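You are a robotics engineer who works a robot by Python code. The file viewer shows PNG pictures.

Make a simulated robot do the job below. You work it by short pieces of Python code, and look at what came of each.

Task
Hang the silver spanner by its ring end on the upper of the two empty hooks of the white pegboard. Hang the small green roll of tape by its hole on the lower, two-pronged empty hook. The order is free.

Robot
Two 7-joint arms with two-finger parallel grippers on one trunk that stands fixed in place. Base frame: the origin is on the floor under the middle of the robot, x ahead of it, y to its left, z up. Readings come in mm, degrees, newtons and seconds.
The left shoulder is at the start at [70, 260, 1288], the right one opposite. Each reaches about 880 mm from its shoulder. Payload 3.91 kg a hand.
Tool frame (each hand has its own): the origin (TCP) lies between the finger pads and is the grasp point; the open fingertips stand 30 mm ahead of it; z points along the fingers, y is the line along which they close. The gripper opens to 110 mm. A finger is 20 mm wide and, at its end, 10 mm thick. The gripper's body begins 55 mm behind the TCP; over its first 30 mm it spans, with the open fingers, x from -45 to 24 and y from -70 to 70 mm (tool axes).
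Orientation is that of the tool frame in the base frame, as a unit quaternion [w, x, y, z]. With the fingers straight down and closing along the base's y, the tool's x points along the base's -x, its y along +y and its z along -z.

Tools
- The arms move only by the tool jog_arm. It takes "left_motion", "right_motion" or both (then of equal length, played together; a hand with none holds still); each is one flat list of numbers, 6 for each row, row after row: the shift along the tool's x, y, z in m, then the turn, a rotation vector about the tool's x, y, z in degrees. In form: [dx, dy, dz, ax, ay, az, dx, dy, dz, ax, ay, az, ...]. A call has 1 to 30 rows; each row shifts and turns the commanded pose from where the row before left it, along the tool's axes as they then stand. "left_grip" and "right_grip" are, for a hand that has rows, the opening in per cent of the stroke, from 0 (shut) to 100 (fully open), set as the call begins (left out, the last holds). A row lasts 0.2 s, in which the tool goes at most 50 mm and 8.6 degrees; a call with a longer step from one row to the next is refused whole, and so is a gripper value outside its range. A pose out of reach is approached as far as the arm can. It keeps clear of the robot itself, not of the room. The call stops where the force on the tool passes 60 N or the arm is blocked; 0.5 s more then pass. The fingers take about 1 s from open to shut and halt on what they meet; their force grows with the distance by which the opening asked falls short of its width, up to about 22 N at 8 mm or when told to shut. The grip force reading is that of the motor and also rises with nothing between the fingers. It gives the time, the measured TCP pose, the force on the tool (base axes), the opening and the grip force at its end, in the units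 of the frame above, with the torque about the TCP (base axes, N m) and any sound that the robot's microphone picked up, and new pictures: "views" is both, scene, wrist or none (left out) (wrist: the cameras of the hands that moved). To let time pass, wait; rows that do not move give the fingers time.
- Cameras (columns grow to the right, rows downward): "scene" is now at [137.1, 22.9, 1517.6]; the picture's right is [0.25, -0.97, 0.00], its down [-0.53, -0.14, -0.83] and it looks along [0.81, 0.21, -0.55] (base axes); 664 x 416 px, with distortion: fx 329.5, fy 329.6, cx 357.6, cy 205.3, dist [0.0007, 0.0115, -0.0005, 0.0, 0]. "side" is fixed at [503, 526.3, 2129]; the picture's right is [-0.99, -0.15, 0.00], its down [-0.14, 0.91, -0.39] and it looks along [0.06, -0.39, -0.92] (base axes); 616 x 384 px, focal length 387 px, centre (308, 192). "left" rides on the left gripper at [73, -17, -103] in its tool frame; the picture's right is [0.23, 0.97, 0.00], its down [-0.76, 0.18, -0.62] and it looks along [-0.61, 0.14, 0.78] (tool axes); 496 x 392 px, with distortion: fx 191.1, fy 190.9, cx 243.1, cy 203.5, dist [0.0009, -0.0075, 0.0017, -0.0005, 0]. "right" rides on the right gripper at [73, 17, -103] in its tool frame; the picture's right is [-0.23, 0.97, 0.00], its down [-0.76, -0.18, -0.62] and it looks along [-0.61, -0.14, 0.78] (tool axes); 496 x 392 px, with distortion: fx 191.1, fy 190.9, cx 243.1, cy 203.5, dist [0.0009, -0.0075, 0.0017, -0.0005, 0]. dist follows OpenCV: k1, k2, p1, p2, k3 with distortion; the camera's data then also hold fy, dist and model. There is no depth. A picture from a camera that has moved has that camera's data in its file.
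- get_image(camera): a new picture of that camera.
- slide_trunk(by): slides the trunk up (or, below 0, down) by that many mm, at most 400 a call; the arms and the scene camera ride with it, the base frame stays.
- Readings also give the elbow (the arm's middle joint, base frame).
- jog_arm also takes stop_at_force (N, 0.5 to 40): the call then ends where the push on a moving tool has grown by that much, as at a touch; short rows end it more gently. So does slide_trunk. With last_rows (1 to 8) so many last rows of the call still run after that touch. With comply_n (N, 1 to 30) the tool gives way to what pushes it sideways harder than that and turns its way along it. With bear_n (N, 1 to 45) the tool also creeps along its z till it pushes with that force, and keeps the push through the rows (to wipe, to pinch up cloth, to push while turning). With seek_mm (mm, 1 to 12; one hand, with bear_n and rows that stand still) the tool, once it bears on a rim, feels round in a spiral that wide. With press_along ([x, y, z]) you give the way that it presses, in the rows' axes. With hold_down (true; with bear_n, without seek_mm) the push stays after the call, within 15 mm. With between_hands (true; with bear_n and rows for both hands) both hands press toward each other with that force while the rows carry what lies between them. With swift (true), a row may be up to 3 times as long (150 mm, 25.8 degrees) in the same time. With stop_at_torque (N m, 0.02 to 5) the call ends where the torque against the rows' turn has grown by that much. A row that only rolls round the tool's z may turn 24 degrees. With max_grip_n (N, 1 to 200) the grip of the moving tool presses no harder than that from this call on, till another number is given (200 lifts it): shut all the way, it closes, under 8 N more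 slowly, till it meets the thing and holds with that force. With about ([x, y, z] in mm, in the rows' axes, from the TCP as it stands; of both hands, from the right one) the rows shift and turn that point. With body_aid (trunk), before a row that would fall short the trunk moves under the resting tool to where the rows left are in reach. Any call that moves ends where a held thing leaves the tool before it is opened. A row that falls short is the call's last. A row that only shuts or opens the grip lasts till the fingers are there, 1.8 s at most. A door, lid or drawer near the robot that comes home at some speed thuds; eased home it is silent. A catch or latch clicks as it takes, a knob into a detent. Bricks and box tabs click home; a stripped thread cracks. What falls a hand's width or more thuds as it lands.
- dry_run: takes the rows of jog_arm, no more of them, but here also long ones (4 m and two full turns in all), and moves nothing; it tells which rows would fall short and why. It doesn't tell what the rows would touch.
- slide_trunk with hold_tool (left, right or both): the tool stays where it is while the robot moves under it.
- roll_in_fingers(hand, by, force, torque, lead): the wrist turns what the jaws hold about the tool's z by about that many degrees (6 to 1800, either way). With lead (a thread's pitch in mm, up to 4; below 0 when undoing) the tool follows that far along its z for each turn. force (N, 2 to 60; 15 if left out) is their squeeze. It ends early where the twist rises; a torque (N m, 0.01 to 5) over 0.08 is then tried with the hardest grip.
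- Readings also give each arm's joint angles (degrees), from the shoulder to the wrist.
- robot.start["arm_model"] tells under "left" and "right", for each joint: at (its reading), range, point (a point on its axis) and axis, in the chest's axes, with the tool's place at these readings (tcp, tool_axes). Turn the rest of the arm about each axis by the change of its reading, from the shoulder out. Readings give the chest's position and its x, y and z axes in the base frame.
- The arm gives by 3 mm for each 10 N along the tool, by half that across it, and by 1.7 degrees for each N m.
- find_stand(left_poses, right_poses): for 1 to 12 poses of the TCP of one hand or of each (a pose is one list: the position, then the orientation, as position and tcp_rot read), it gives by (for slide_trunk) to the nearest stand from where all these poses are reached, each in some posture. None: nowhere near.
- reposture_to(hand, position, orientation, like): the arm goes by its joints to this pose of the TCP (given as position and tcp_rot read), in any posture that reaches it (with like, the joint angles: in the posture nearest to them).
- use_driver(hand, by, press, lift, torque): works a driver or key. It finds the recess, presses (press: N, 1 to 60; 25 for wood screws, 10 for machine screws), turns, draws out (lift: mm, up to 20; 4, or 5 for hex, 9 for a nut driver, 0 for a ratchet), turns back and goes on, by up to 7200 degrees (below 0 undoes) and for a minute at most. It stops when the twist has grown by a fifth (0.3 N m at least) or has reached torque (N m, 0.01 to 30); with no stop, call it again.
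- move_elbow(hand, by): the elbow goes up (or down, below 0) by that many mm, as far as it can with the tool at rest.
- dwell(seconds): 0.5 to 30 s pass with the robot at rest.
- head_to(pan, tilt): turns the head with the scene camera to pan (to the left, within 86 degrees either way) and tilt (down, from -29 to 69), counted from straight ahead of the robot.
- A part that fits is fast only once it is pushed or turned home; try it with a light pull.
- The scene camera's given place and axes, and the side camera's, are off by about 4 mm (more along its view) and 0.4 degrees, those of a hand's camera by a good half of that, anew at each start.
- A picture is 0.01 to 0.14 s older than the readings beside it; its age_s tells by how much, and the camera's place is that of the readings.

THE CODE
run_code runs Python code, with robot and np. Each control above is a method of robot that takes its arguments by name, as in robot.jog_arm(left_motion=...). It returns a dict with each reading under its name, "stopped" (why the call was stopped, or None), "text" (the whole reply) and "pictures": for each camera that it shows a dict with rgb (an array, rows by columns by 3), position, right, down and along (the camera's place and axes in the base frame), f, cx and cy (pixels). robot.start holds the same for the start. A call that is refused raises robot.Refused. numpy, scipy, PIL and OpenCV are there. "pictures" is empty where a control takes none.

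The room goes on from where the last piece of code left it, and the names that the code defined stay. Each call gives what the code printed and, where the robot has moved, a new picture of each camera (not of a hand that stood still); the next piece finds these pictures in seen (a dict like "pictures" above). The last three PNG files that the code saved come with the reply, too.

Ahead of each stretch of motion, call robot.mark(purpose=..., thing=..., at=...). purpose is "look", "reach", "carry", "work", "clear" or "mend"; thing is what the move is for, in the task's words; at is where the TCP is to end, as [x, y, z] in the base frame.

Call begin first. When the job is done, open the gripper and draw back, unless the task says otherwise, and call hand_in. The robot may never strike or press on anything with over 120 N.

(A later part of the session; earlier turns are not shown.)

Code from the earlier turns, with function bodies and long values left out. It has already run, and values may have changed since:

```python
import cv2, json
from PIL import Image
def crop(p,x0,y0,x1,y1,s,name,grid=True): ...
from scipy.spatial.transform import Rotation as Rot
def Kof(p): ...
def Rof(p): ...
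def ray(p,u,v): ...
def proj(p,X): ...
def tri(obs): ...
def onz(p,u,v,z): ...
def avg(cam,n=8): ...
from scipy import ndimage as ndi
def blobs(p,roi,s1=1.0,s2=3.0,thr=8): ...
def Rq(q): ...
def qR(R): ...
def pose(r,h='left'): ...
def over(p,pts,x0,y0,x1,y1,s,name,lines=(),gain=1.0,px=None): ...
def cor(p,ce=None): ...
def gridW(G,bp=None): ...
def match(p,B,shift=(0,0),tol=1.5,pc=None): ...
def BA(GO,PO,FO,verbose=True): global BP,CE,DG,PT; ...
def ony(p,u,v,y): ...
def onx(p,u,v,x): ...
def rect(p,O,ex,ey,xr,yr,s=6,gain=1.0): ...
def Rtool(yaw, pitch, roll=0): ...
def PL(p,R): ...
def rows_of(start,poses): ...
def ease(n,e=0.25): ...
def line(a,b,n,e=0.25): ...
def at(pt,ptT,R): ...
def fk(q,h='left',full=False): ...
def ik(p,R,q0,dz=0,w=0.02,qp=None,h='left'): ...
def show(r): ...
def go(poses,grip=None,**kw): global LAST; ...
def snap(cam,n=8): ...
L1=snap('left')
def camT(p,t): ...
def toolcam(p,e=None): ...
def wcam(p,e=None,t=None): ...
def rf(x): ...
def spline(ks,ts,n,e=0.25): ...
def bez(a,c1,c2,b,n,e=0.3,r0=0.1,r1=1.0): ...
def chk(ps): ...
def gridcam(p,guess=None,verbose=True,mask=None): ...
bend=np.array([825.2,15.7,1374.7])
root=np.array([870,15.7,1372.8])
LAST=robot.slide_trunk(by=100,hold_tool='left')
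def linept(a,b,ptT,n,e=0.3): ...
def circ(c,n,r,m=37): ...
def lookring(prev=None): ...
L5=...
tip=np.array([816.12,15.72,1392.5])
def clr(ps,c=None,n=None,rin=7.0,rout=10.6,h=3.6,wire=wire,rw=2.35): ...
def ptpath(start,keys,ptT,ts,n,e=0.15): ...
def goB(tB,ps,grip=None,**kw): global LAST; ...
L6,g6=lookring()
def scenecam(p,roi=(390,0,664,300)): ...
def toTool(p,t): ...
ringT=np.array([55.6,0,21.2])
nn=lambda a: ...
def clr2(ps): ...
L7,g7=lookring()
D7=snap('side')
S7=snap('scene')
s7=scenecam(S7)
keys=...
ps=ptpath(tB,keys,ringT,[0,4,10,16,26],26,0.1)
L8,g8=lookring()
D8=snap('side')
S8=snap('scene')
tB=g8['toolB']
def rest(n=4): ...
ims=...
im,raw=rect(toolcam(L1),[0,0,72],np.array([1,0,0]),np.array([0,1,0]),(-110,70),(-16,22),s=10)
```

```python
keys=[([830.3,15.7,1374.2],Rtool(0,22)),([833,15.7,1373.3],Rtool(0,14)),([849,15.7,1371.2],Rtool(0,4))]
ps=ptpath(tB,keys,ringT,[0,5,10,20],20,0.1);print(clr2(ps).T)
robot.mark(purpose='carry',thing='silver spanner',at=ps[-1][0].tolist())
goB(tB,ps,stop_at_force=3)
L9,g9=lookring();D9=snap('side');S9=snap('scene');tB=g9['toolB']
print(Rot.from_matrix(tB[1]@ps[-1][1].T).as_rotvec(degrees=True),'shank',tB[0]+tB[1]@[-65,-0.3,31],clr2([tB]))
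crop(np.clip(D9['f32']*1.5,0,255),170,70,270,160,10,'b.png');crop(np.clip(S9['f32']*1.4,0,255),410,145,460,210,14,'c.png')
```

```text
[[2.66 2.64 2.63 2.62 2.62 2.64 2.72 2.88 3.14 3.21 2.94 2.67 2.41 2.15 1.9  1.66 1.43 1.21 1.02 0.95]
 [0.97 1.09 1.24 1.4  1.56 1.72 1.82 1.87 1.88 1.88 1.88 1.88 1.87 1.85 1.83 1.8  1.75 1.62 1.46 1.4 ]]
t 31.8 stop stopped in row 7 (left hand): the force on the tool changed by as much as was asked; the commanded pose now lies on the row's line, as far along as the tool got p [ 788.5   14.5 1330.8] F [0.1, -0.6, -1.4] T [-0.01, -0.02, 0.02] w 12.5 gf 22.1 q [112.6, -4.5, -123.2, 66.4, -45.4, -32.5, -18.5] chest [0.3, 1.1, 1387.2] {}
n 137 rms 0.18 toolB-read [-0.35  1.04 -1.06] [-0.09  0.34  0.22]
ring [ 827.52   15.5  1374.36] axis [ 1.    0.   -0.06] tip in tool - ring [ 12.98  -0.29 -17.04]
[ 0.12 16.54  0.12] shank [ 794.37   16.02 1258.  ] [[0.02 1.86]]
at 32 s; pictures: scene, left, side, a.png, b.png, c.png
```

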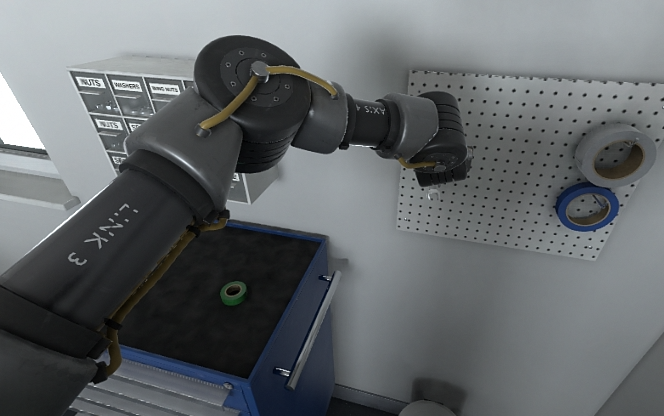

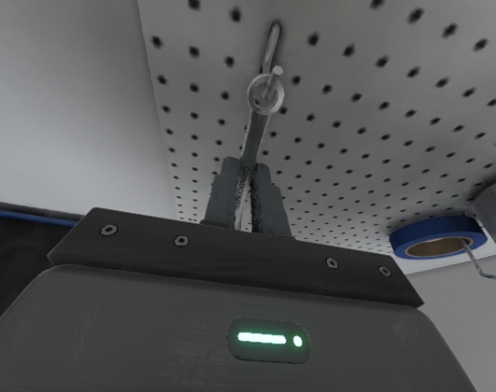

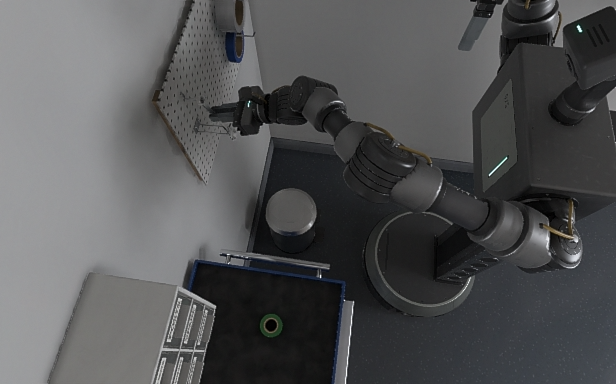

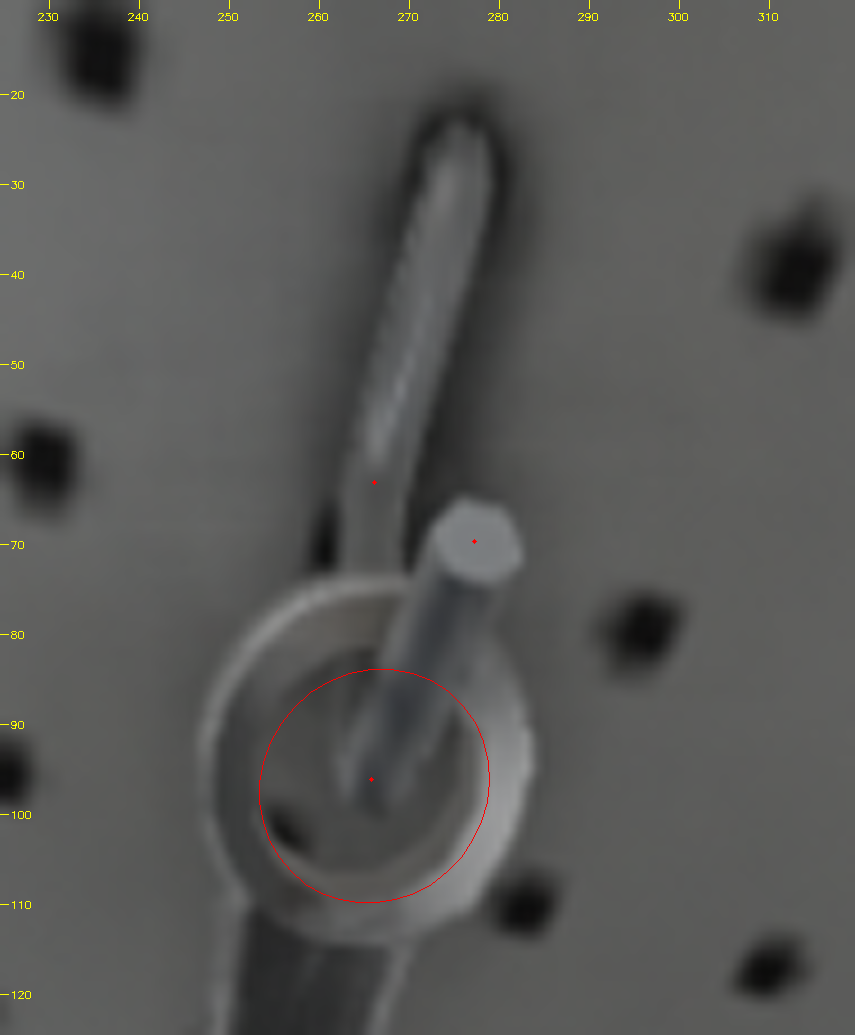

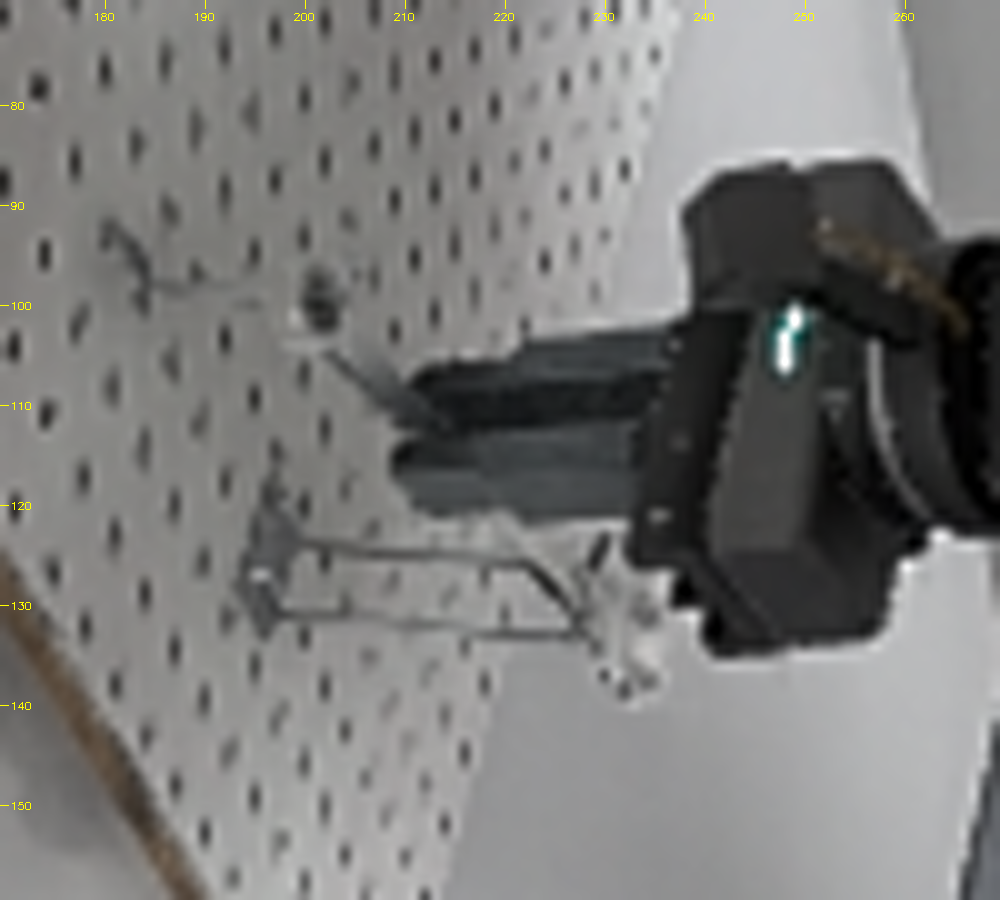

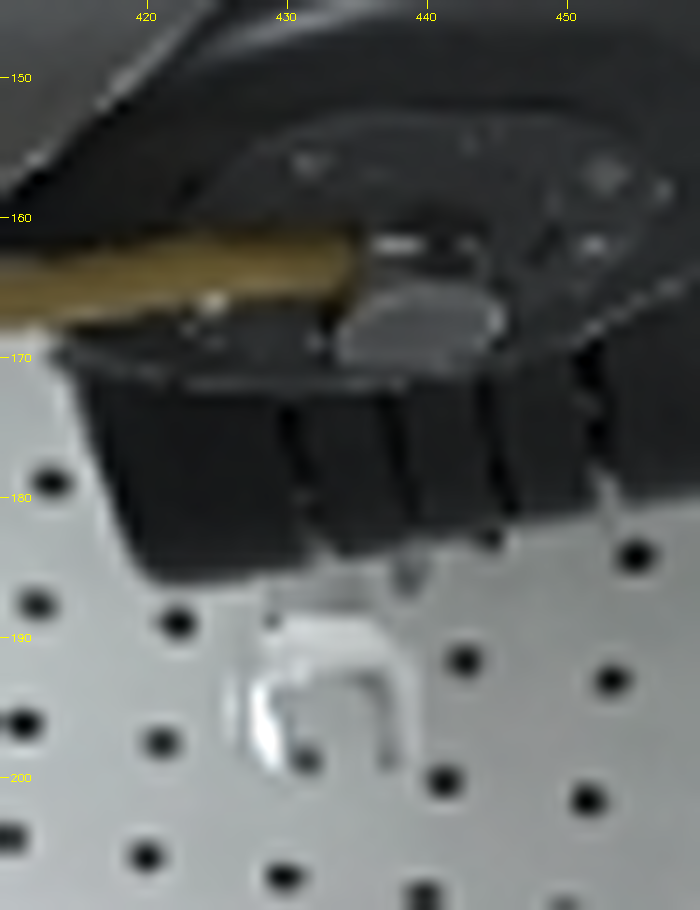

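```python
ims=[rect(toolcam(p),[0,0,21],np.array([1,0,0]),np.array([0,1,0]),(-30,72),(-13,13),s=12,gain=g_) for p,g_ in((L5,2),(L8,2),(L9,2))]
Image.fromarray(np.vstack([i[0] for i in ims])).save('a.png')
def shift(r0,r1,x0,x1):
    a=r0[(13-3)*12:(13+3)*12,(x0+30)*12:(x1+30)*12].mean(2);b=r1[(13-5)*12:(13+5)*12,(x0+27)*12:(x1+33)*12].mean(2)
    hp=lambda z:(z-ndi.gaussian_filter(z,12)).astype(np.float32)
    m=cv2.matchTemplate(hp(b),hp(a),cv2.TM_CCOEFF_NORMED);y,x=np.unravel_index(m.argmax(),m.shape);return round((x-36)/12,2),round((y-24)/12,2),round(float(m.max()),2)
for i in(1,2):print([shift(ims[0][1],ims[i][1],*w) for w in((-18,-10),(-9,0),(1,10))])
s8=scenecam(S8);s9=scenecam(S9)
ims=[rect(cor(p),[800,15.7+8,1300],np.array([1,0,0]),np.array([0,0,-1]),(-50,80),(-105,90),s=3,gain=1.6)[0] for p in(D7,D8,D9)]
Image.fromarray(np.hstack(ims)).save('b.png')
ims=[rect(p,[785,15.7,1258],np.array([0,-1,0]),np.array([0,0,-1]),(-22,22),(-25,45),s=9,gain=1.4)[0] for p in(s7,s8,s9)]
Image.fromarray(np.hstack(ims)).save('c.png')
```

```text
[(np.float64(0.08), np.float64(0.0), 0.92), (np.float64(0.0), np.float64(0.0), 0.96), (np.float64(-0.25), np.float64(0.08), 0.92)]
[(np.float64(-0.25), np.float64(0.08), 0.91), (np.float64(-0.17), np.float64(0.0), 0.89), (np.float64(-0.08), np.float64(0.0), 0.95)]
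scene fit 228 [-0.18 -0.41  0.46 -0.02  0.02  0.02]
scene fit 226 [-0.14 -0.34  0.52 -0.01  0.02  0.01]
at 32 s; pictures: a.png, b.png, c.png
```

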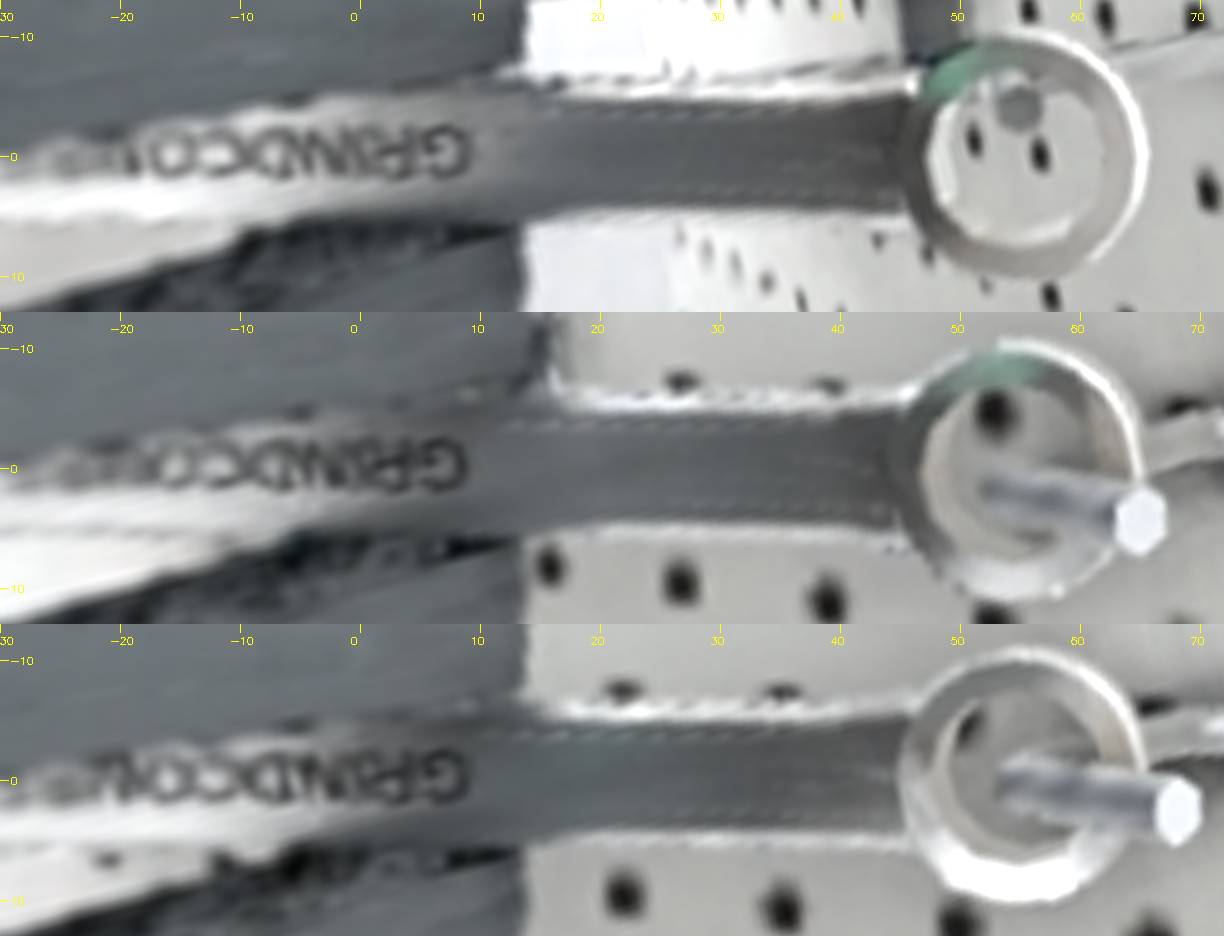

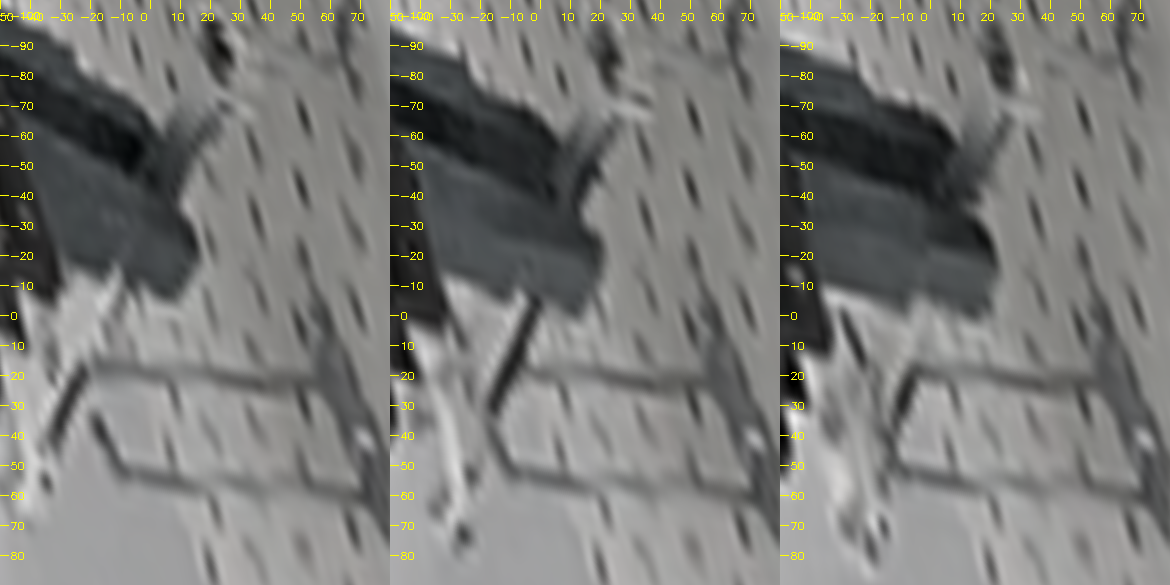

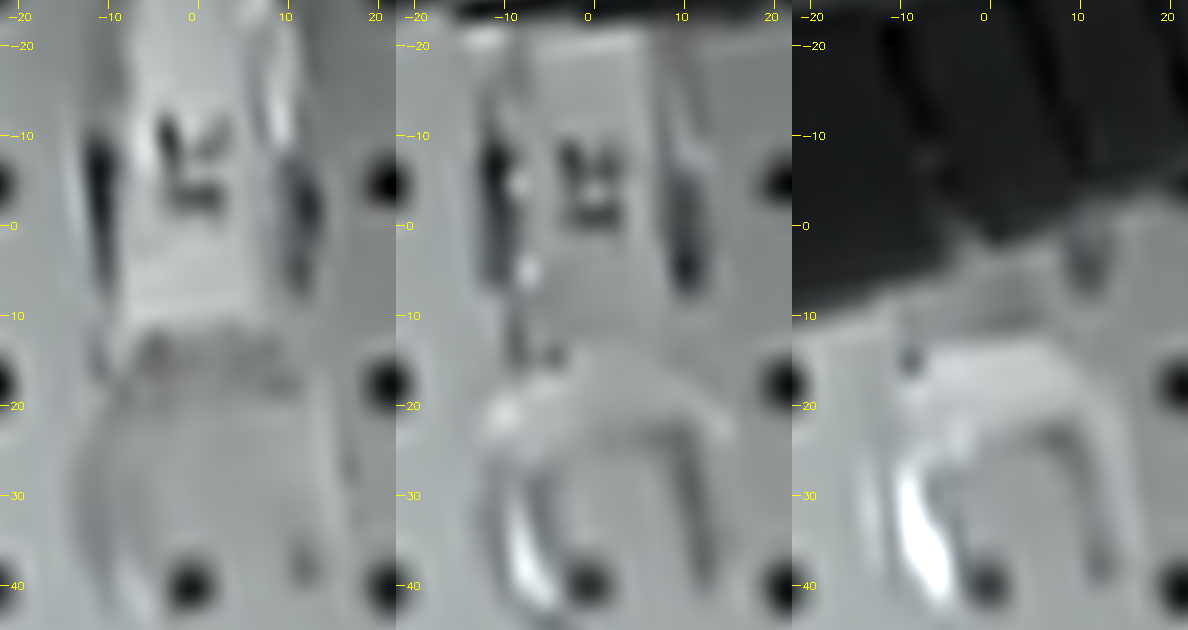

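```python
ringT=np.array([55.8,0,24.2]);nT=nn(13.5)
def clr2(ps): return np.c_[clr(ps),clr(ps,c=np.array([55,0,26.]),n=nn(0),h=4.5)]
rc=tB[0]+tB[1]@ringT;print(rc)
keys=[([830.2,15.7,1371.4],Rtool(0,20.6)),([831.3,15.7,1371.4],Rtool(0,17)),([835,15.7,1371.6],Rtool(0,11)),([850,15.7,1370.8],Rtool(0,2))]
ps=ptpath(tB,keys,ringT,[0,4,8,12,20],20,0.1);print(clr2(ps).T)
robot.mark(purpose='carry',thing='silver spanner',at=ps[-1][0].tolist())
goB(tB,ps,stop_at_force=3.5)
L10,g10=lookring();D10=snap('side');S10=snap('scene');tB=g10['toolB']
print(Rot.from_matrix(tB[1]@ps[-1][1].T).as_rotvec(degrees=True),'shank',tB[0]+tB[1]@[-70,-0.3,27.5],clr2([tB]))
crop(np.clip(D10['f32']*1.5,0,255),170,70,270,160,10,'b.png')
```

```text
[ 830.4   15.5 1373.5]
[[ 2.49  2.11  1.69  1.3   1.26  1.32  1.42  1.53  1.65  1.66  1.66  1.63  1.56  1.48  1.38  1.25  1.11  0.95  0.8   0.74]
 [ 0.3  -0.39 -1.06 -1.45 -1.48 -1.38 -1.2  -1.   -0.77 -0.43 -0.08  0.2   0.41  0.6   0.75  0.87  0.97  1.03  1.03  0.98]]
t 33.9 stop stopped in row 8 (left hand): the force on the tool changed by as much as was asked; the commanded pose now lies on the row's line, as far along as the tool got p [ 788.4   14.7 1330.5] F [-1.4, -0.1, 0.0] T [-0.05, -0.01, 0.01] w 12.5 gf 22.0 q [112.6, -4.0, -123.4, 67.0, -44.5, -33.3, -18.7] chest [-0.4, -0.3, 1387.3] {}
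n 136 rms 0.17 toolB-read [-0.36  1.03 -0.96] [-0.08  0.32  0.37]
ring [ 829.82   15.53 1373.73] axis [ 0.99 -0.01 -0.11] tip in tool - ring [ 12.97  -0.1  -19.29]
[ 0.02 17.95 -0.3 ] shank [ 790.     15.98 1254.35] [[2.19 0.89]]
at 34 s; pictures: scene, side, a.png, b.png
```

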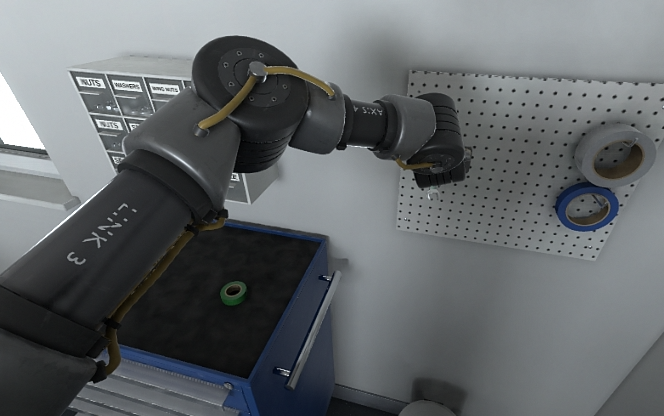

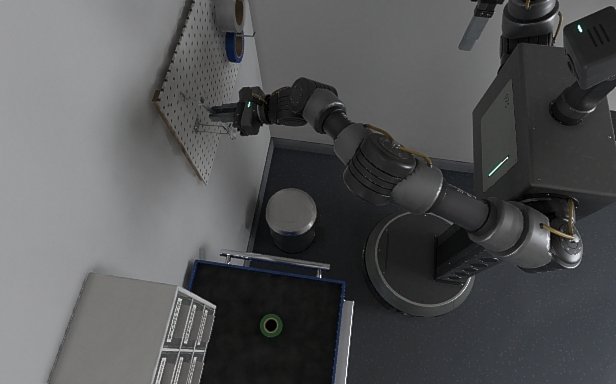

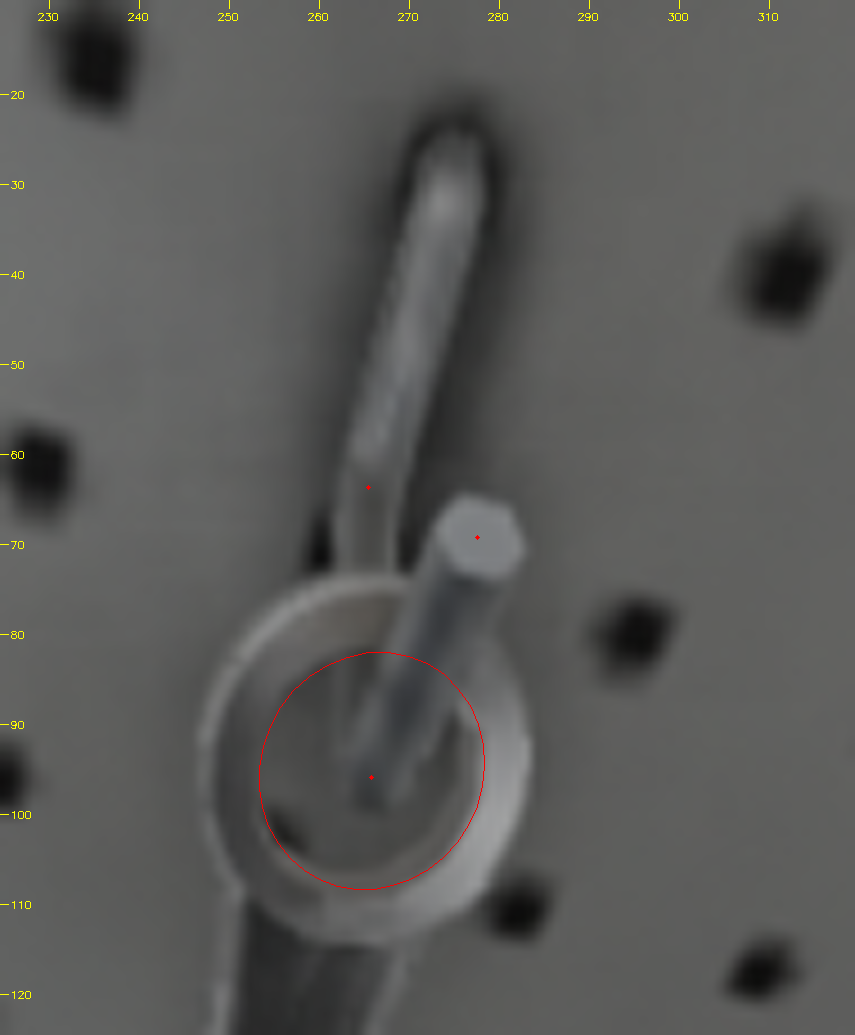

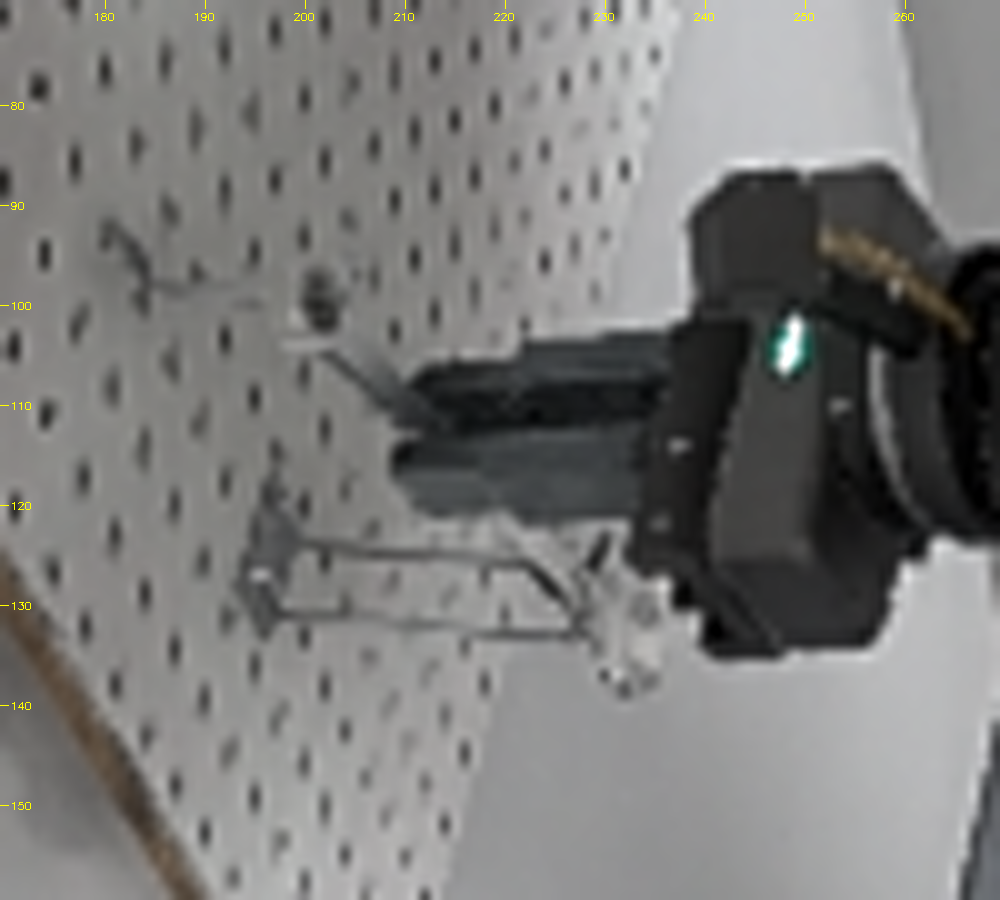

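```python
def step(d=(0,0,0),rot=(0,0,0),n=3,still=3,**kw):
    global LAST
    LAST=robot.jog_arm(left_motion=[float(v) for v in (list(np.array(d)/1000/n)+list(np.array(rot)/n))*n+[0]*6*still],**kw);show(LAST)
robot.mark(purpose='carry',thing='silver spanner',at=[788,14.7,1328.5])
step((-2,0,0.3))
L11,g11=lookring();tB=g11['toolB'];print(clr2([tB]),'shank',tB[0]+tB[1]@[-70,-0.3,27.5])
```

```text
t 35.1 stop None p [ 788.2   14.7 1330.5] F [-0.7, -0.1, 3.8] T [-0.08, 0.03, -0.01] w 12.5 gf 22.2 q [112.5, -4.1, -123.4, 67.1, -44.5, -33.6, -18.6] chest [-0.4, -0.2, 1387.3] {'left_mean force': [-0.24, -0.4, 3.97], 'right_mean force': [0.14, 0.19, 0.02]}
n 138 rms 0.17 toolB-read [-0.36  1.   -1.03] [-0.03  0.29  0.16]
ring [ 829.54   15.53 1373.75] axis [ 0.99 -0.   -0.11] tip in tool - ring [ 13.09  -0.13 -18.98]
[[1.92 0.91]] shank [ 789.97   15.96 1254.29]
at 35 s; pictures: scene, side, a.png
```

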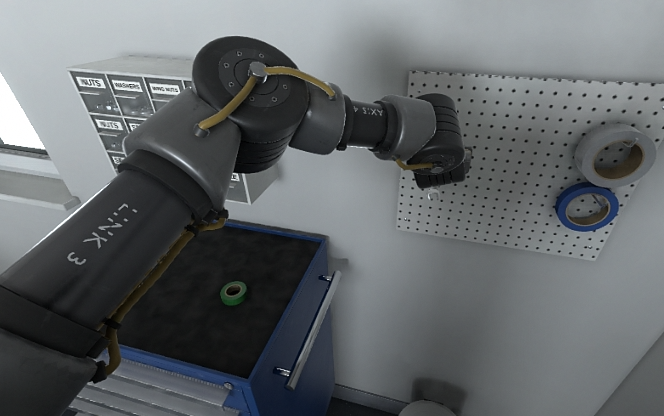

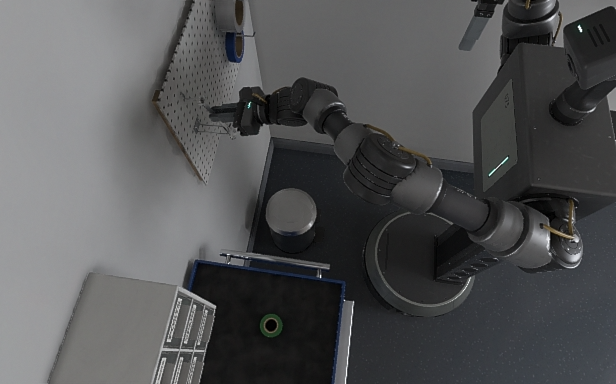

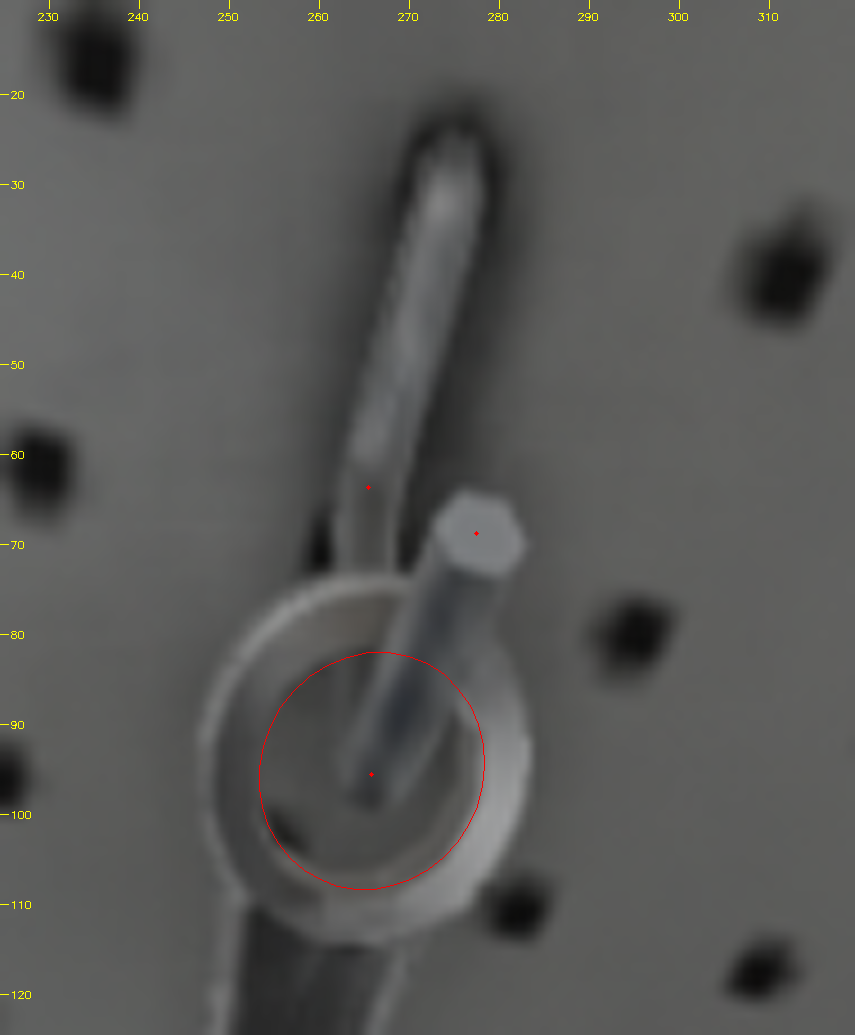

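```python
robot.mark(purpose='carry',thing='silver spanner',at=[787.5,14.7,1327])
step((-1.5,0,0))
L12,g12=lookring();tB=g12['toolB'];print(clr2([tB]),'shank',tB[0]+tB[1]@[-70,-0.3,27.5])
```

```text
t 36.4 stop None p [ 788.    14.7 1330.3] F [1.4, -0.4, 5.8] T [-0.03, -0.03, -0.03] w 12.5 gf 21.5 q [112.4, -4.0, -123.4, 67.2, -44.4, -34.0, -18.6] chest [-0.8, -0.2, 1387.4] {'left_mean force': [0.9, -0.64, 6.89], 'right_mean force': [0.05, -0.1, 0.04]}
n 135 rms 0.16 toolB-read [-0.39  1.01 -1.07] [-0.01  0.29  0.49]
ring [ 829.1    15.59 1373.7 ] axis [ 0.99 -0.   -0.11] tip in tool - ring [ 13.37  -0.06 -18.53]
[[1.48 0.88]] shank [ 790.07   15.93 1254.06]
at 36 s; pictures: scene, side, a.png
```

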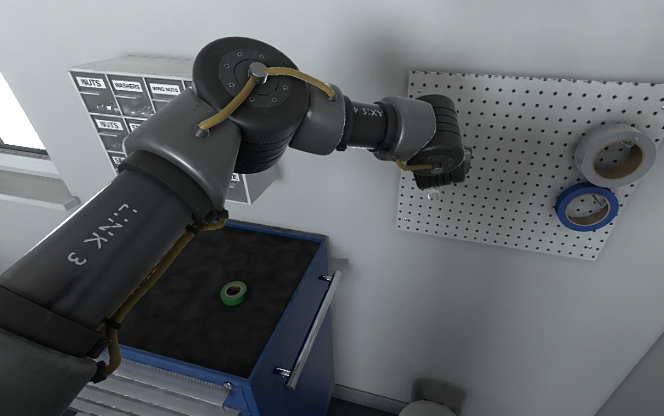

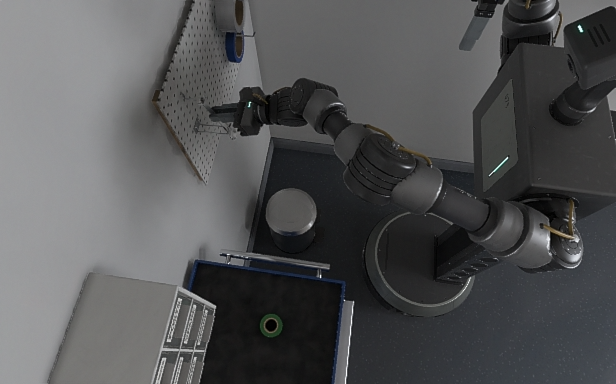

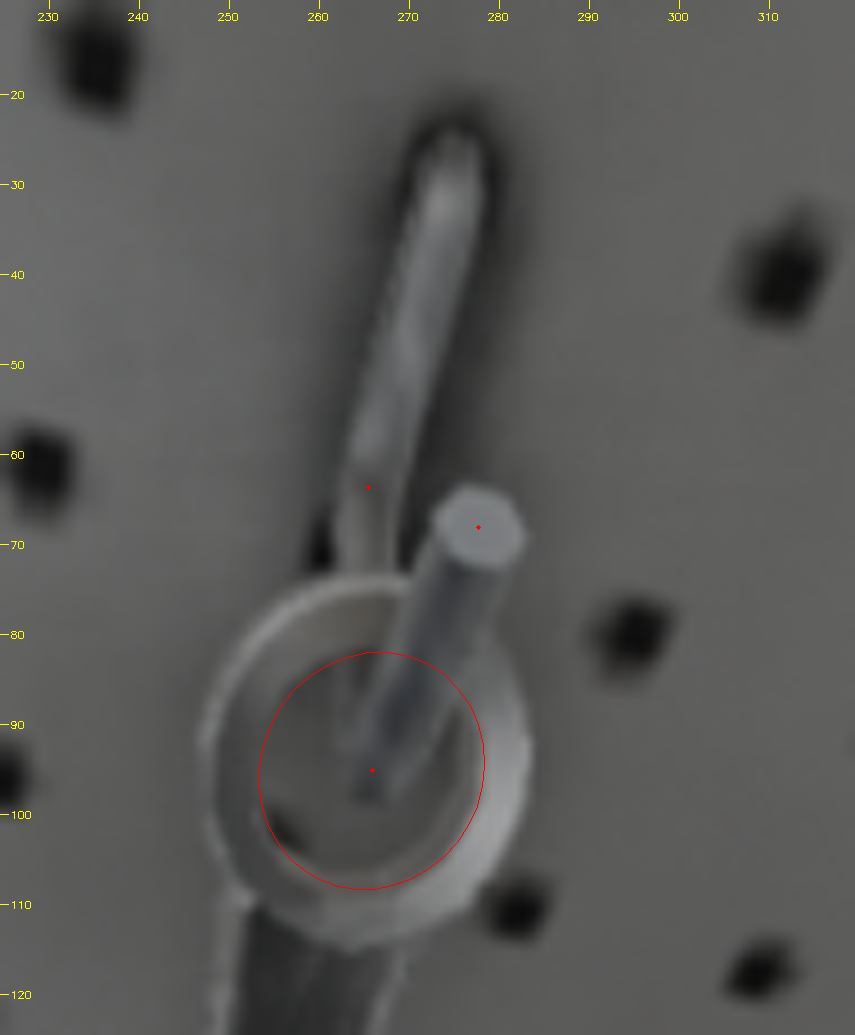

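```python
ringT=np.array([55,0,25.7]);nT=nn(0)
def clr2(ps): return clr(ps,rin=6.5,h=4.8,rw=2.45)
def lookring():
    L=snap('left');g=gridcam(L);tB=g['toolB'];rc=tB[0]+tB[1]@ringT;n=tB[1]@nT
    print('ring',rc,'ypr',Rot.from_matrix(tB[1]@Rtool(0,0).T).as_euler('ZYX',degrees=True),'clr',clr2([tB]),'neck',tB[0]+tB[1]@[-74,-0.3,26.5])
    over(g,[tip,bend,root],235,55,300,125,10,'a.png',lines=[circ(rc-4.8*n,n,7.1),circ(rc+4.8*n,n,7.1)],gain=1.6)
    return L,g
robot.mark(purpose='carry',thing='silver spanner',at=[786.5,14.7,1330])
step((2.0,0,0.3),(0,1.4,0),n=4,about=[-74,0,26.5])
L13,g13=lookring();tB=g13['toolB']
```

```text
t 37.9 stop None p [ 787.6   15.2 1330.4] F [0.5, -0.3, 3.6] T [-0.09, 0.0, 0.0] w 12.5 gf 22.0 q [112.4, -4.0, -123.6, 67.9, -44.3, -35.3, -18.1] chest [-0.4, -0.1, 1387.3] {'left_mean force': [-1.05, 0.08, 2.31], 'right_mean force': [-0.12, -0.01, 0.41]}
n 134 rms 0.18 toolB-read [-1.03  0.44 -1.67] [-0.05  0.35  0.25]
ring [ 828.58   15.55 1372.55] ypr [-0.18 18.74 -0.03] clr [0.44] neck [ 787.89   15.9  1250.13]
at 38 s; pictures: scene, side, a.png
```

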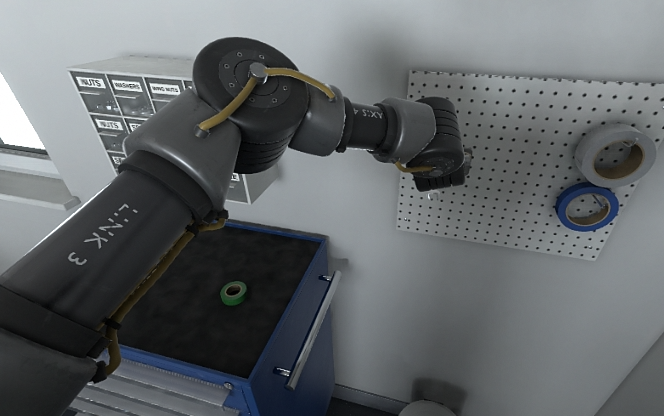

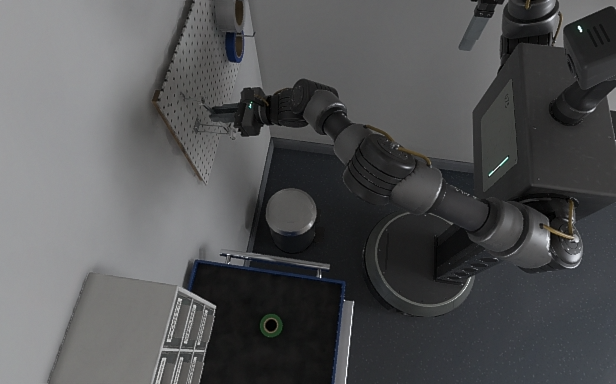

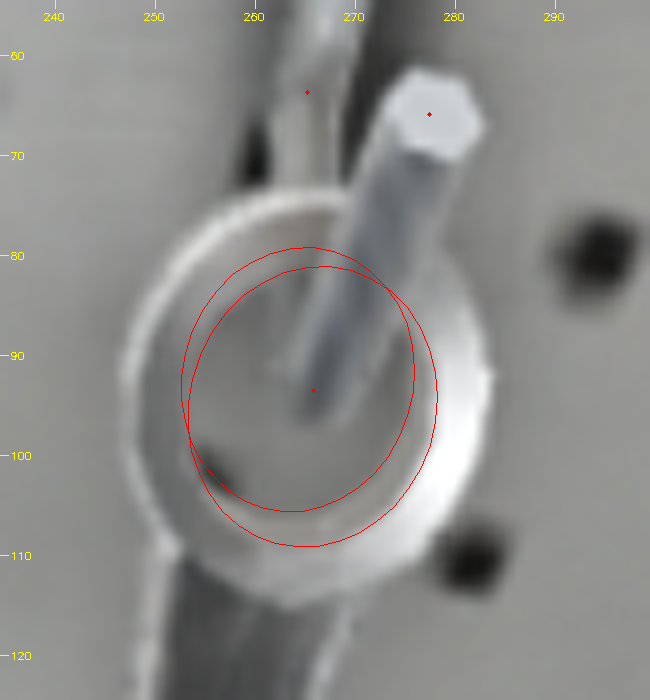

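```python
robot.mark(purpose='carry',thing='silver spanner',at=[789,15,1329])
step((0,0,0),(0,3.0,0),n=6,about=[35,0,26])
L14,g14=lookring();tB=g14['toolB'];D14=snap('side')
ims=[rect(cor(p),[800,15.7+8,1300],np.array([1,0,0]),np.array([0,0,-1]),(-50,80),(-105,90),s=4,gain=1.6)[0] for p in(D9,D14)]
Image.fromarray(np.hstack(ims)).save('b.png')
def slip(L):
    r0=rect(toolcam(L5),[0,0,21],np.array([1,0,0]),np.array([0,1,0]),(-30,72),(-13,13),s=12)[1];r1=rect(toolcam(L),[0,0,21],np.array([1,0,0]),np.array([0,1,0]),(-30,72),(-13,13),s=12)[1]
    print(np.array([shift(r0,r1,*w) for w in((-18,-10),(-9,0),(1,10))]).tolist())
slip(L13);slip(L14)
```

```text
t 39.8 stop None p [ 789.    15.7 1329. ] F [-2.5, 0.3, 4.7] T [-0.04, 0.05, 0.02] w 12.5 gf 21.8 q [112.0, -3.7, -124.9, 69.5, -42.1, -39.3, -17.8] chest [-1.4, -0.2, 1387.1] {'left_mean force': [-2.64, -0.33, 4.05], 'right_mean force': [-0.22, -0.26, -0.18]}
n 126 rms 0.14 toolB-read [-2.94  0.17 -1.73] [-0.02  0.26  0.23]
ring [ 825.63   15.58 1373.32] ypr [-0.61 15.63 -0.14] clr [-1.8] neck [ 791.65   15.93 1248.87]
[[-0.5, 0.08, 0.91], [-0.17, 0.0, 0.85], [0.0, 0.0, 0.96]]
[[-0.83, 0.25, 0.92], [-0.17, 0.08, 0.88], [0.33, -0.08, 0.9]]
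at 40 s; pictures: scene, left, side, a.png, b.png
```

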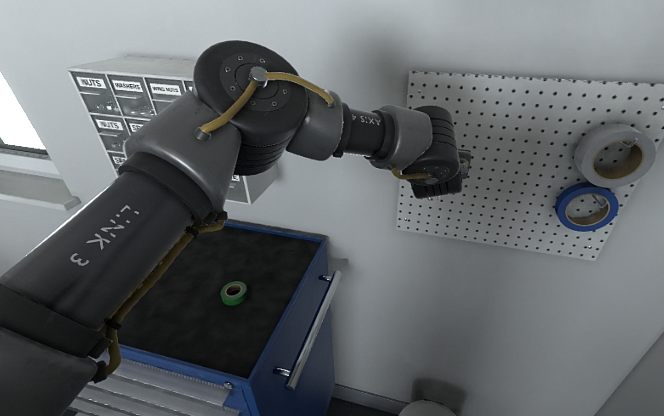

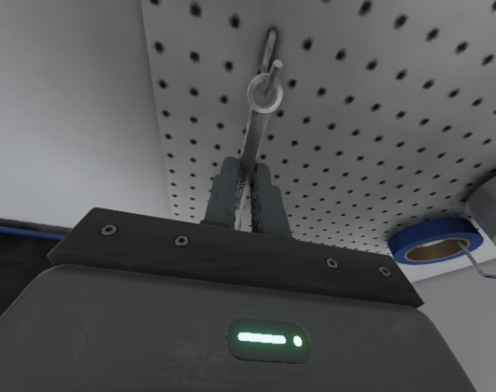

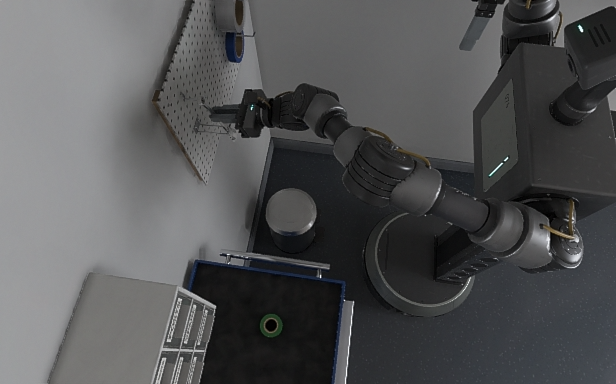

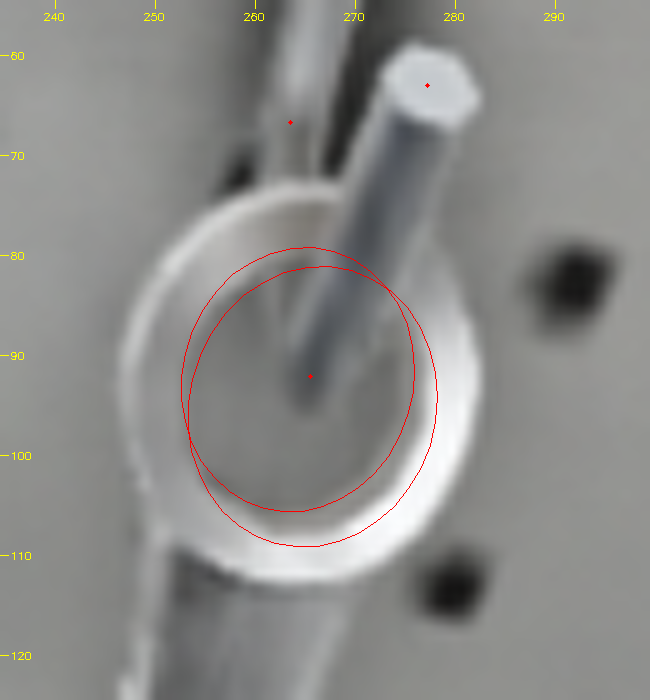

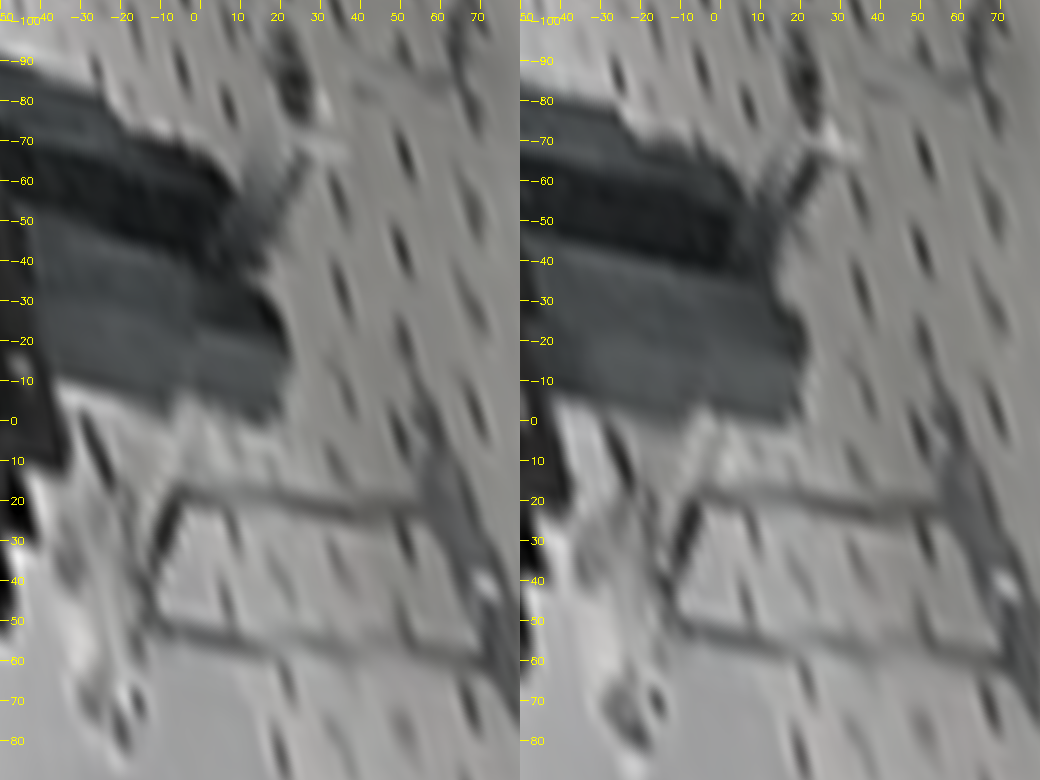

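```python
def setslip(deg,x0=-2):
    global ringT,nT,neckT
    t=np.tan(np.radians(deg));ringT=np.array([55,0,25.7+(55-x0)*t]);nT=nn(-deg);neckT=np.array([-74,-0.1,26.5+(-74-x0)*t])
def slip(L):
    r0=rect(toolcam(L5),[0,0,21],np.array([1,0,0]),np.array([0,1,0]),(-30,72),(-13,13),s=12)[1];r1=rect(toolcam(L),[0,0,21],np.array([1,0,0]),np.array([0,1,0]),(-30,72),(-13,13),s=12)[1]
    s=np.array([shift(r0,r1,*w) for w in((-18,-10),(-13,-4),(-9,0),(-4,5),(1,10))]);xs=np.array([-14,-8.5,-4.5,0.5,5.5]);dz=s[:,0]*127/(71-xs)
    k=np.polyfit(xs,dz,1);print('slip deg',np.degrees(k[0]).round(1),'dz0',k[1].round(2),'corr',s[:,2].min());return np.degrees(k[0])
setslip(4.3)
def lookring():
    L=snap('left');g=gridcam(L);tB=g['toolB'];slip(L);rc=tB[0]+tB[1]@ringT;n=tB[1]@nT
    print('ring',rc,'ypr',Rot.from_matrix(tB[1]@Rtool(0,0).T).as_euler('ZYX',degrees=True),'clr',clr2([tB]),'neck',tB[0]+tB[1]@neckT)
    over(g,[tip,bend,root],235,55,300,125,10,'a.png',lines=[circ(rc-4.8*n,n,7.1),circ(rc+4.8*n,n,7.1)],gain=1.6)
    return L,g
slip(L14)
robot.mark(purpose='mend',thing='silver spanner',at=[785.5,15.5,1329])
step((-0.6,0,-4.0),n=4)
L15,g15=lookring();tB=g15['toolB']
```

```text
slip deg 5.1 dz0 0.09 corr 0.88
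t 41.3 stop None p [ 785.7   15.1 1328.4] F [0.9, -0.6, 2.7] T [-0.04, -0.05, -0.06] w 12.5 gf 22.6 q [112.2, -3.5, -124.7, 70.6, -42.6, -40.0, -17.3] chest [1.1, -0.3, 1387.1] {'left_mean force': [1.49, -1.25, 2.77], 'right_mean force': [-0.07, -0.26, 0.14]}
n 128 rms 0.15 toolB-read [-1.69  0.83 -1.16] [-0.08  0.24  0.26]
slip deg 5.1 dz0 0.09 corr 0.88
ring [ 827.56   15.53 1372.27] ypr [-0.57 15.45 -0.04] clr [-0.01] neck [ 784.63   15.98 1250.3 ]
at 41 s; pictures: scene, side, a.png
```

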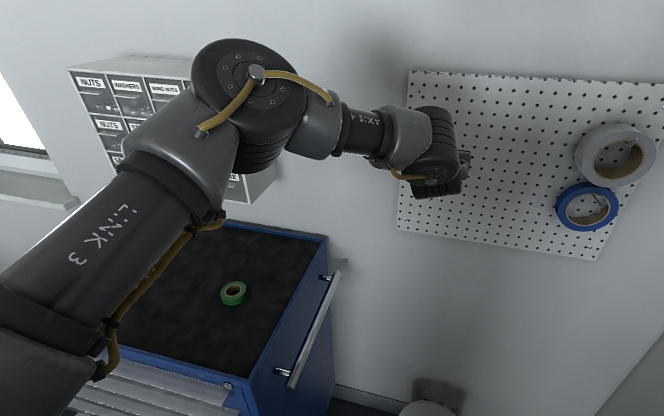

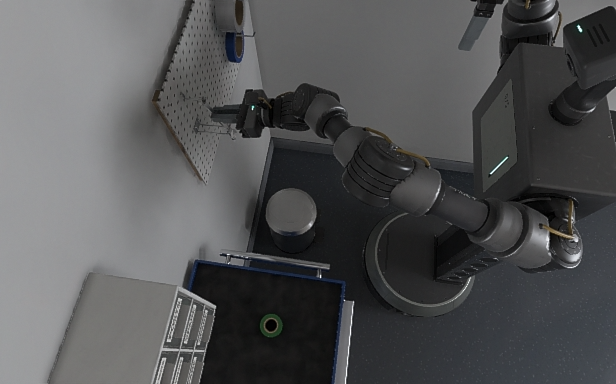

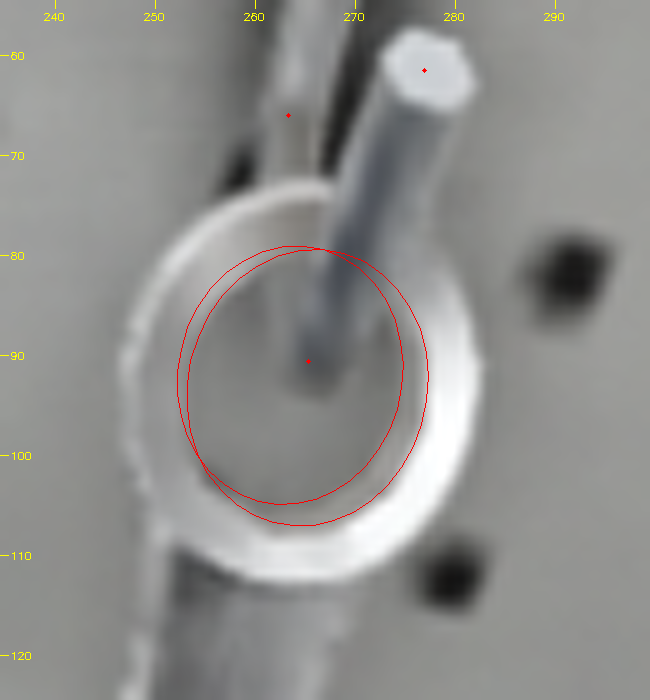

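```python
setslip(5.0,-1)
robot.mark(purpose='carry',thing='silver spanner',at=[789,15,1326])
step((0,0.5,0),(0,3.6,0),n=7,about=[52,0,30.3])
L16,g16=lookring();tB=g16['toolB'];D16=snap('side')
ims=[rect(cor(p),[800,15.7+8,1300],np.array([1,0,0]),np.array([0,0,-1]),(-50,80),(-105,90),s=4,gain=1.6)[0] for p in(D14,D16)]
Image.fromarray(np.hstack(ims)).save('b.png')
```

```text
t 43.4 stop None p [ 787.4   15.  1326.7] F [-4.2, 0.0, 2.5] T [-0.06, 0.1, 0.05] w 12.5 gf 21.9 q [111.4, -4.0, -125.8, 70.8, -41.4, -43.7, -16.9] chest [-1.2, 0.0, 1387.2] {'left_mean force': [-3.33, 0.79, 2.49], 'right_mean force': [0.17, 0.18, -0.39]}
n 122 rms 0.16 toolB-read [-3.39  0.69 -1.26] [-0.07  0.3   0.27]
slip deg 6.3 dz0 0.3 corr 0.87
ring [ 825.77   15.37 1372.53] ypr [-0.29 12.48  0.11] clr [-1.8] neck [ 787.65   15.92 1248.85]
at 43 s; pictures: scene, left, side, a.png, b.png
```

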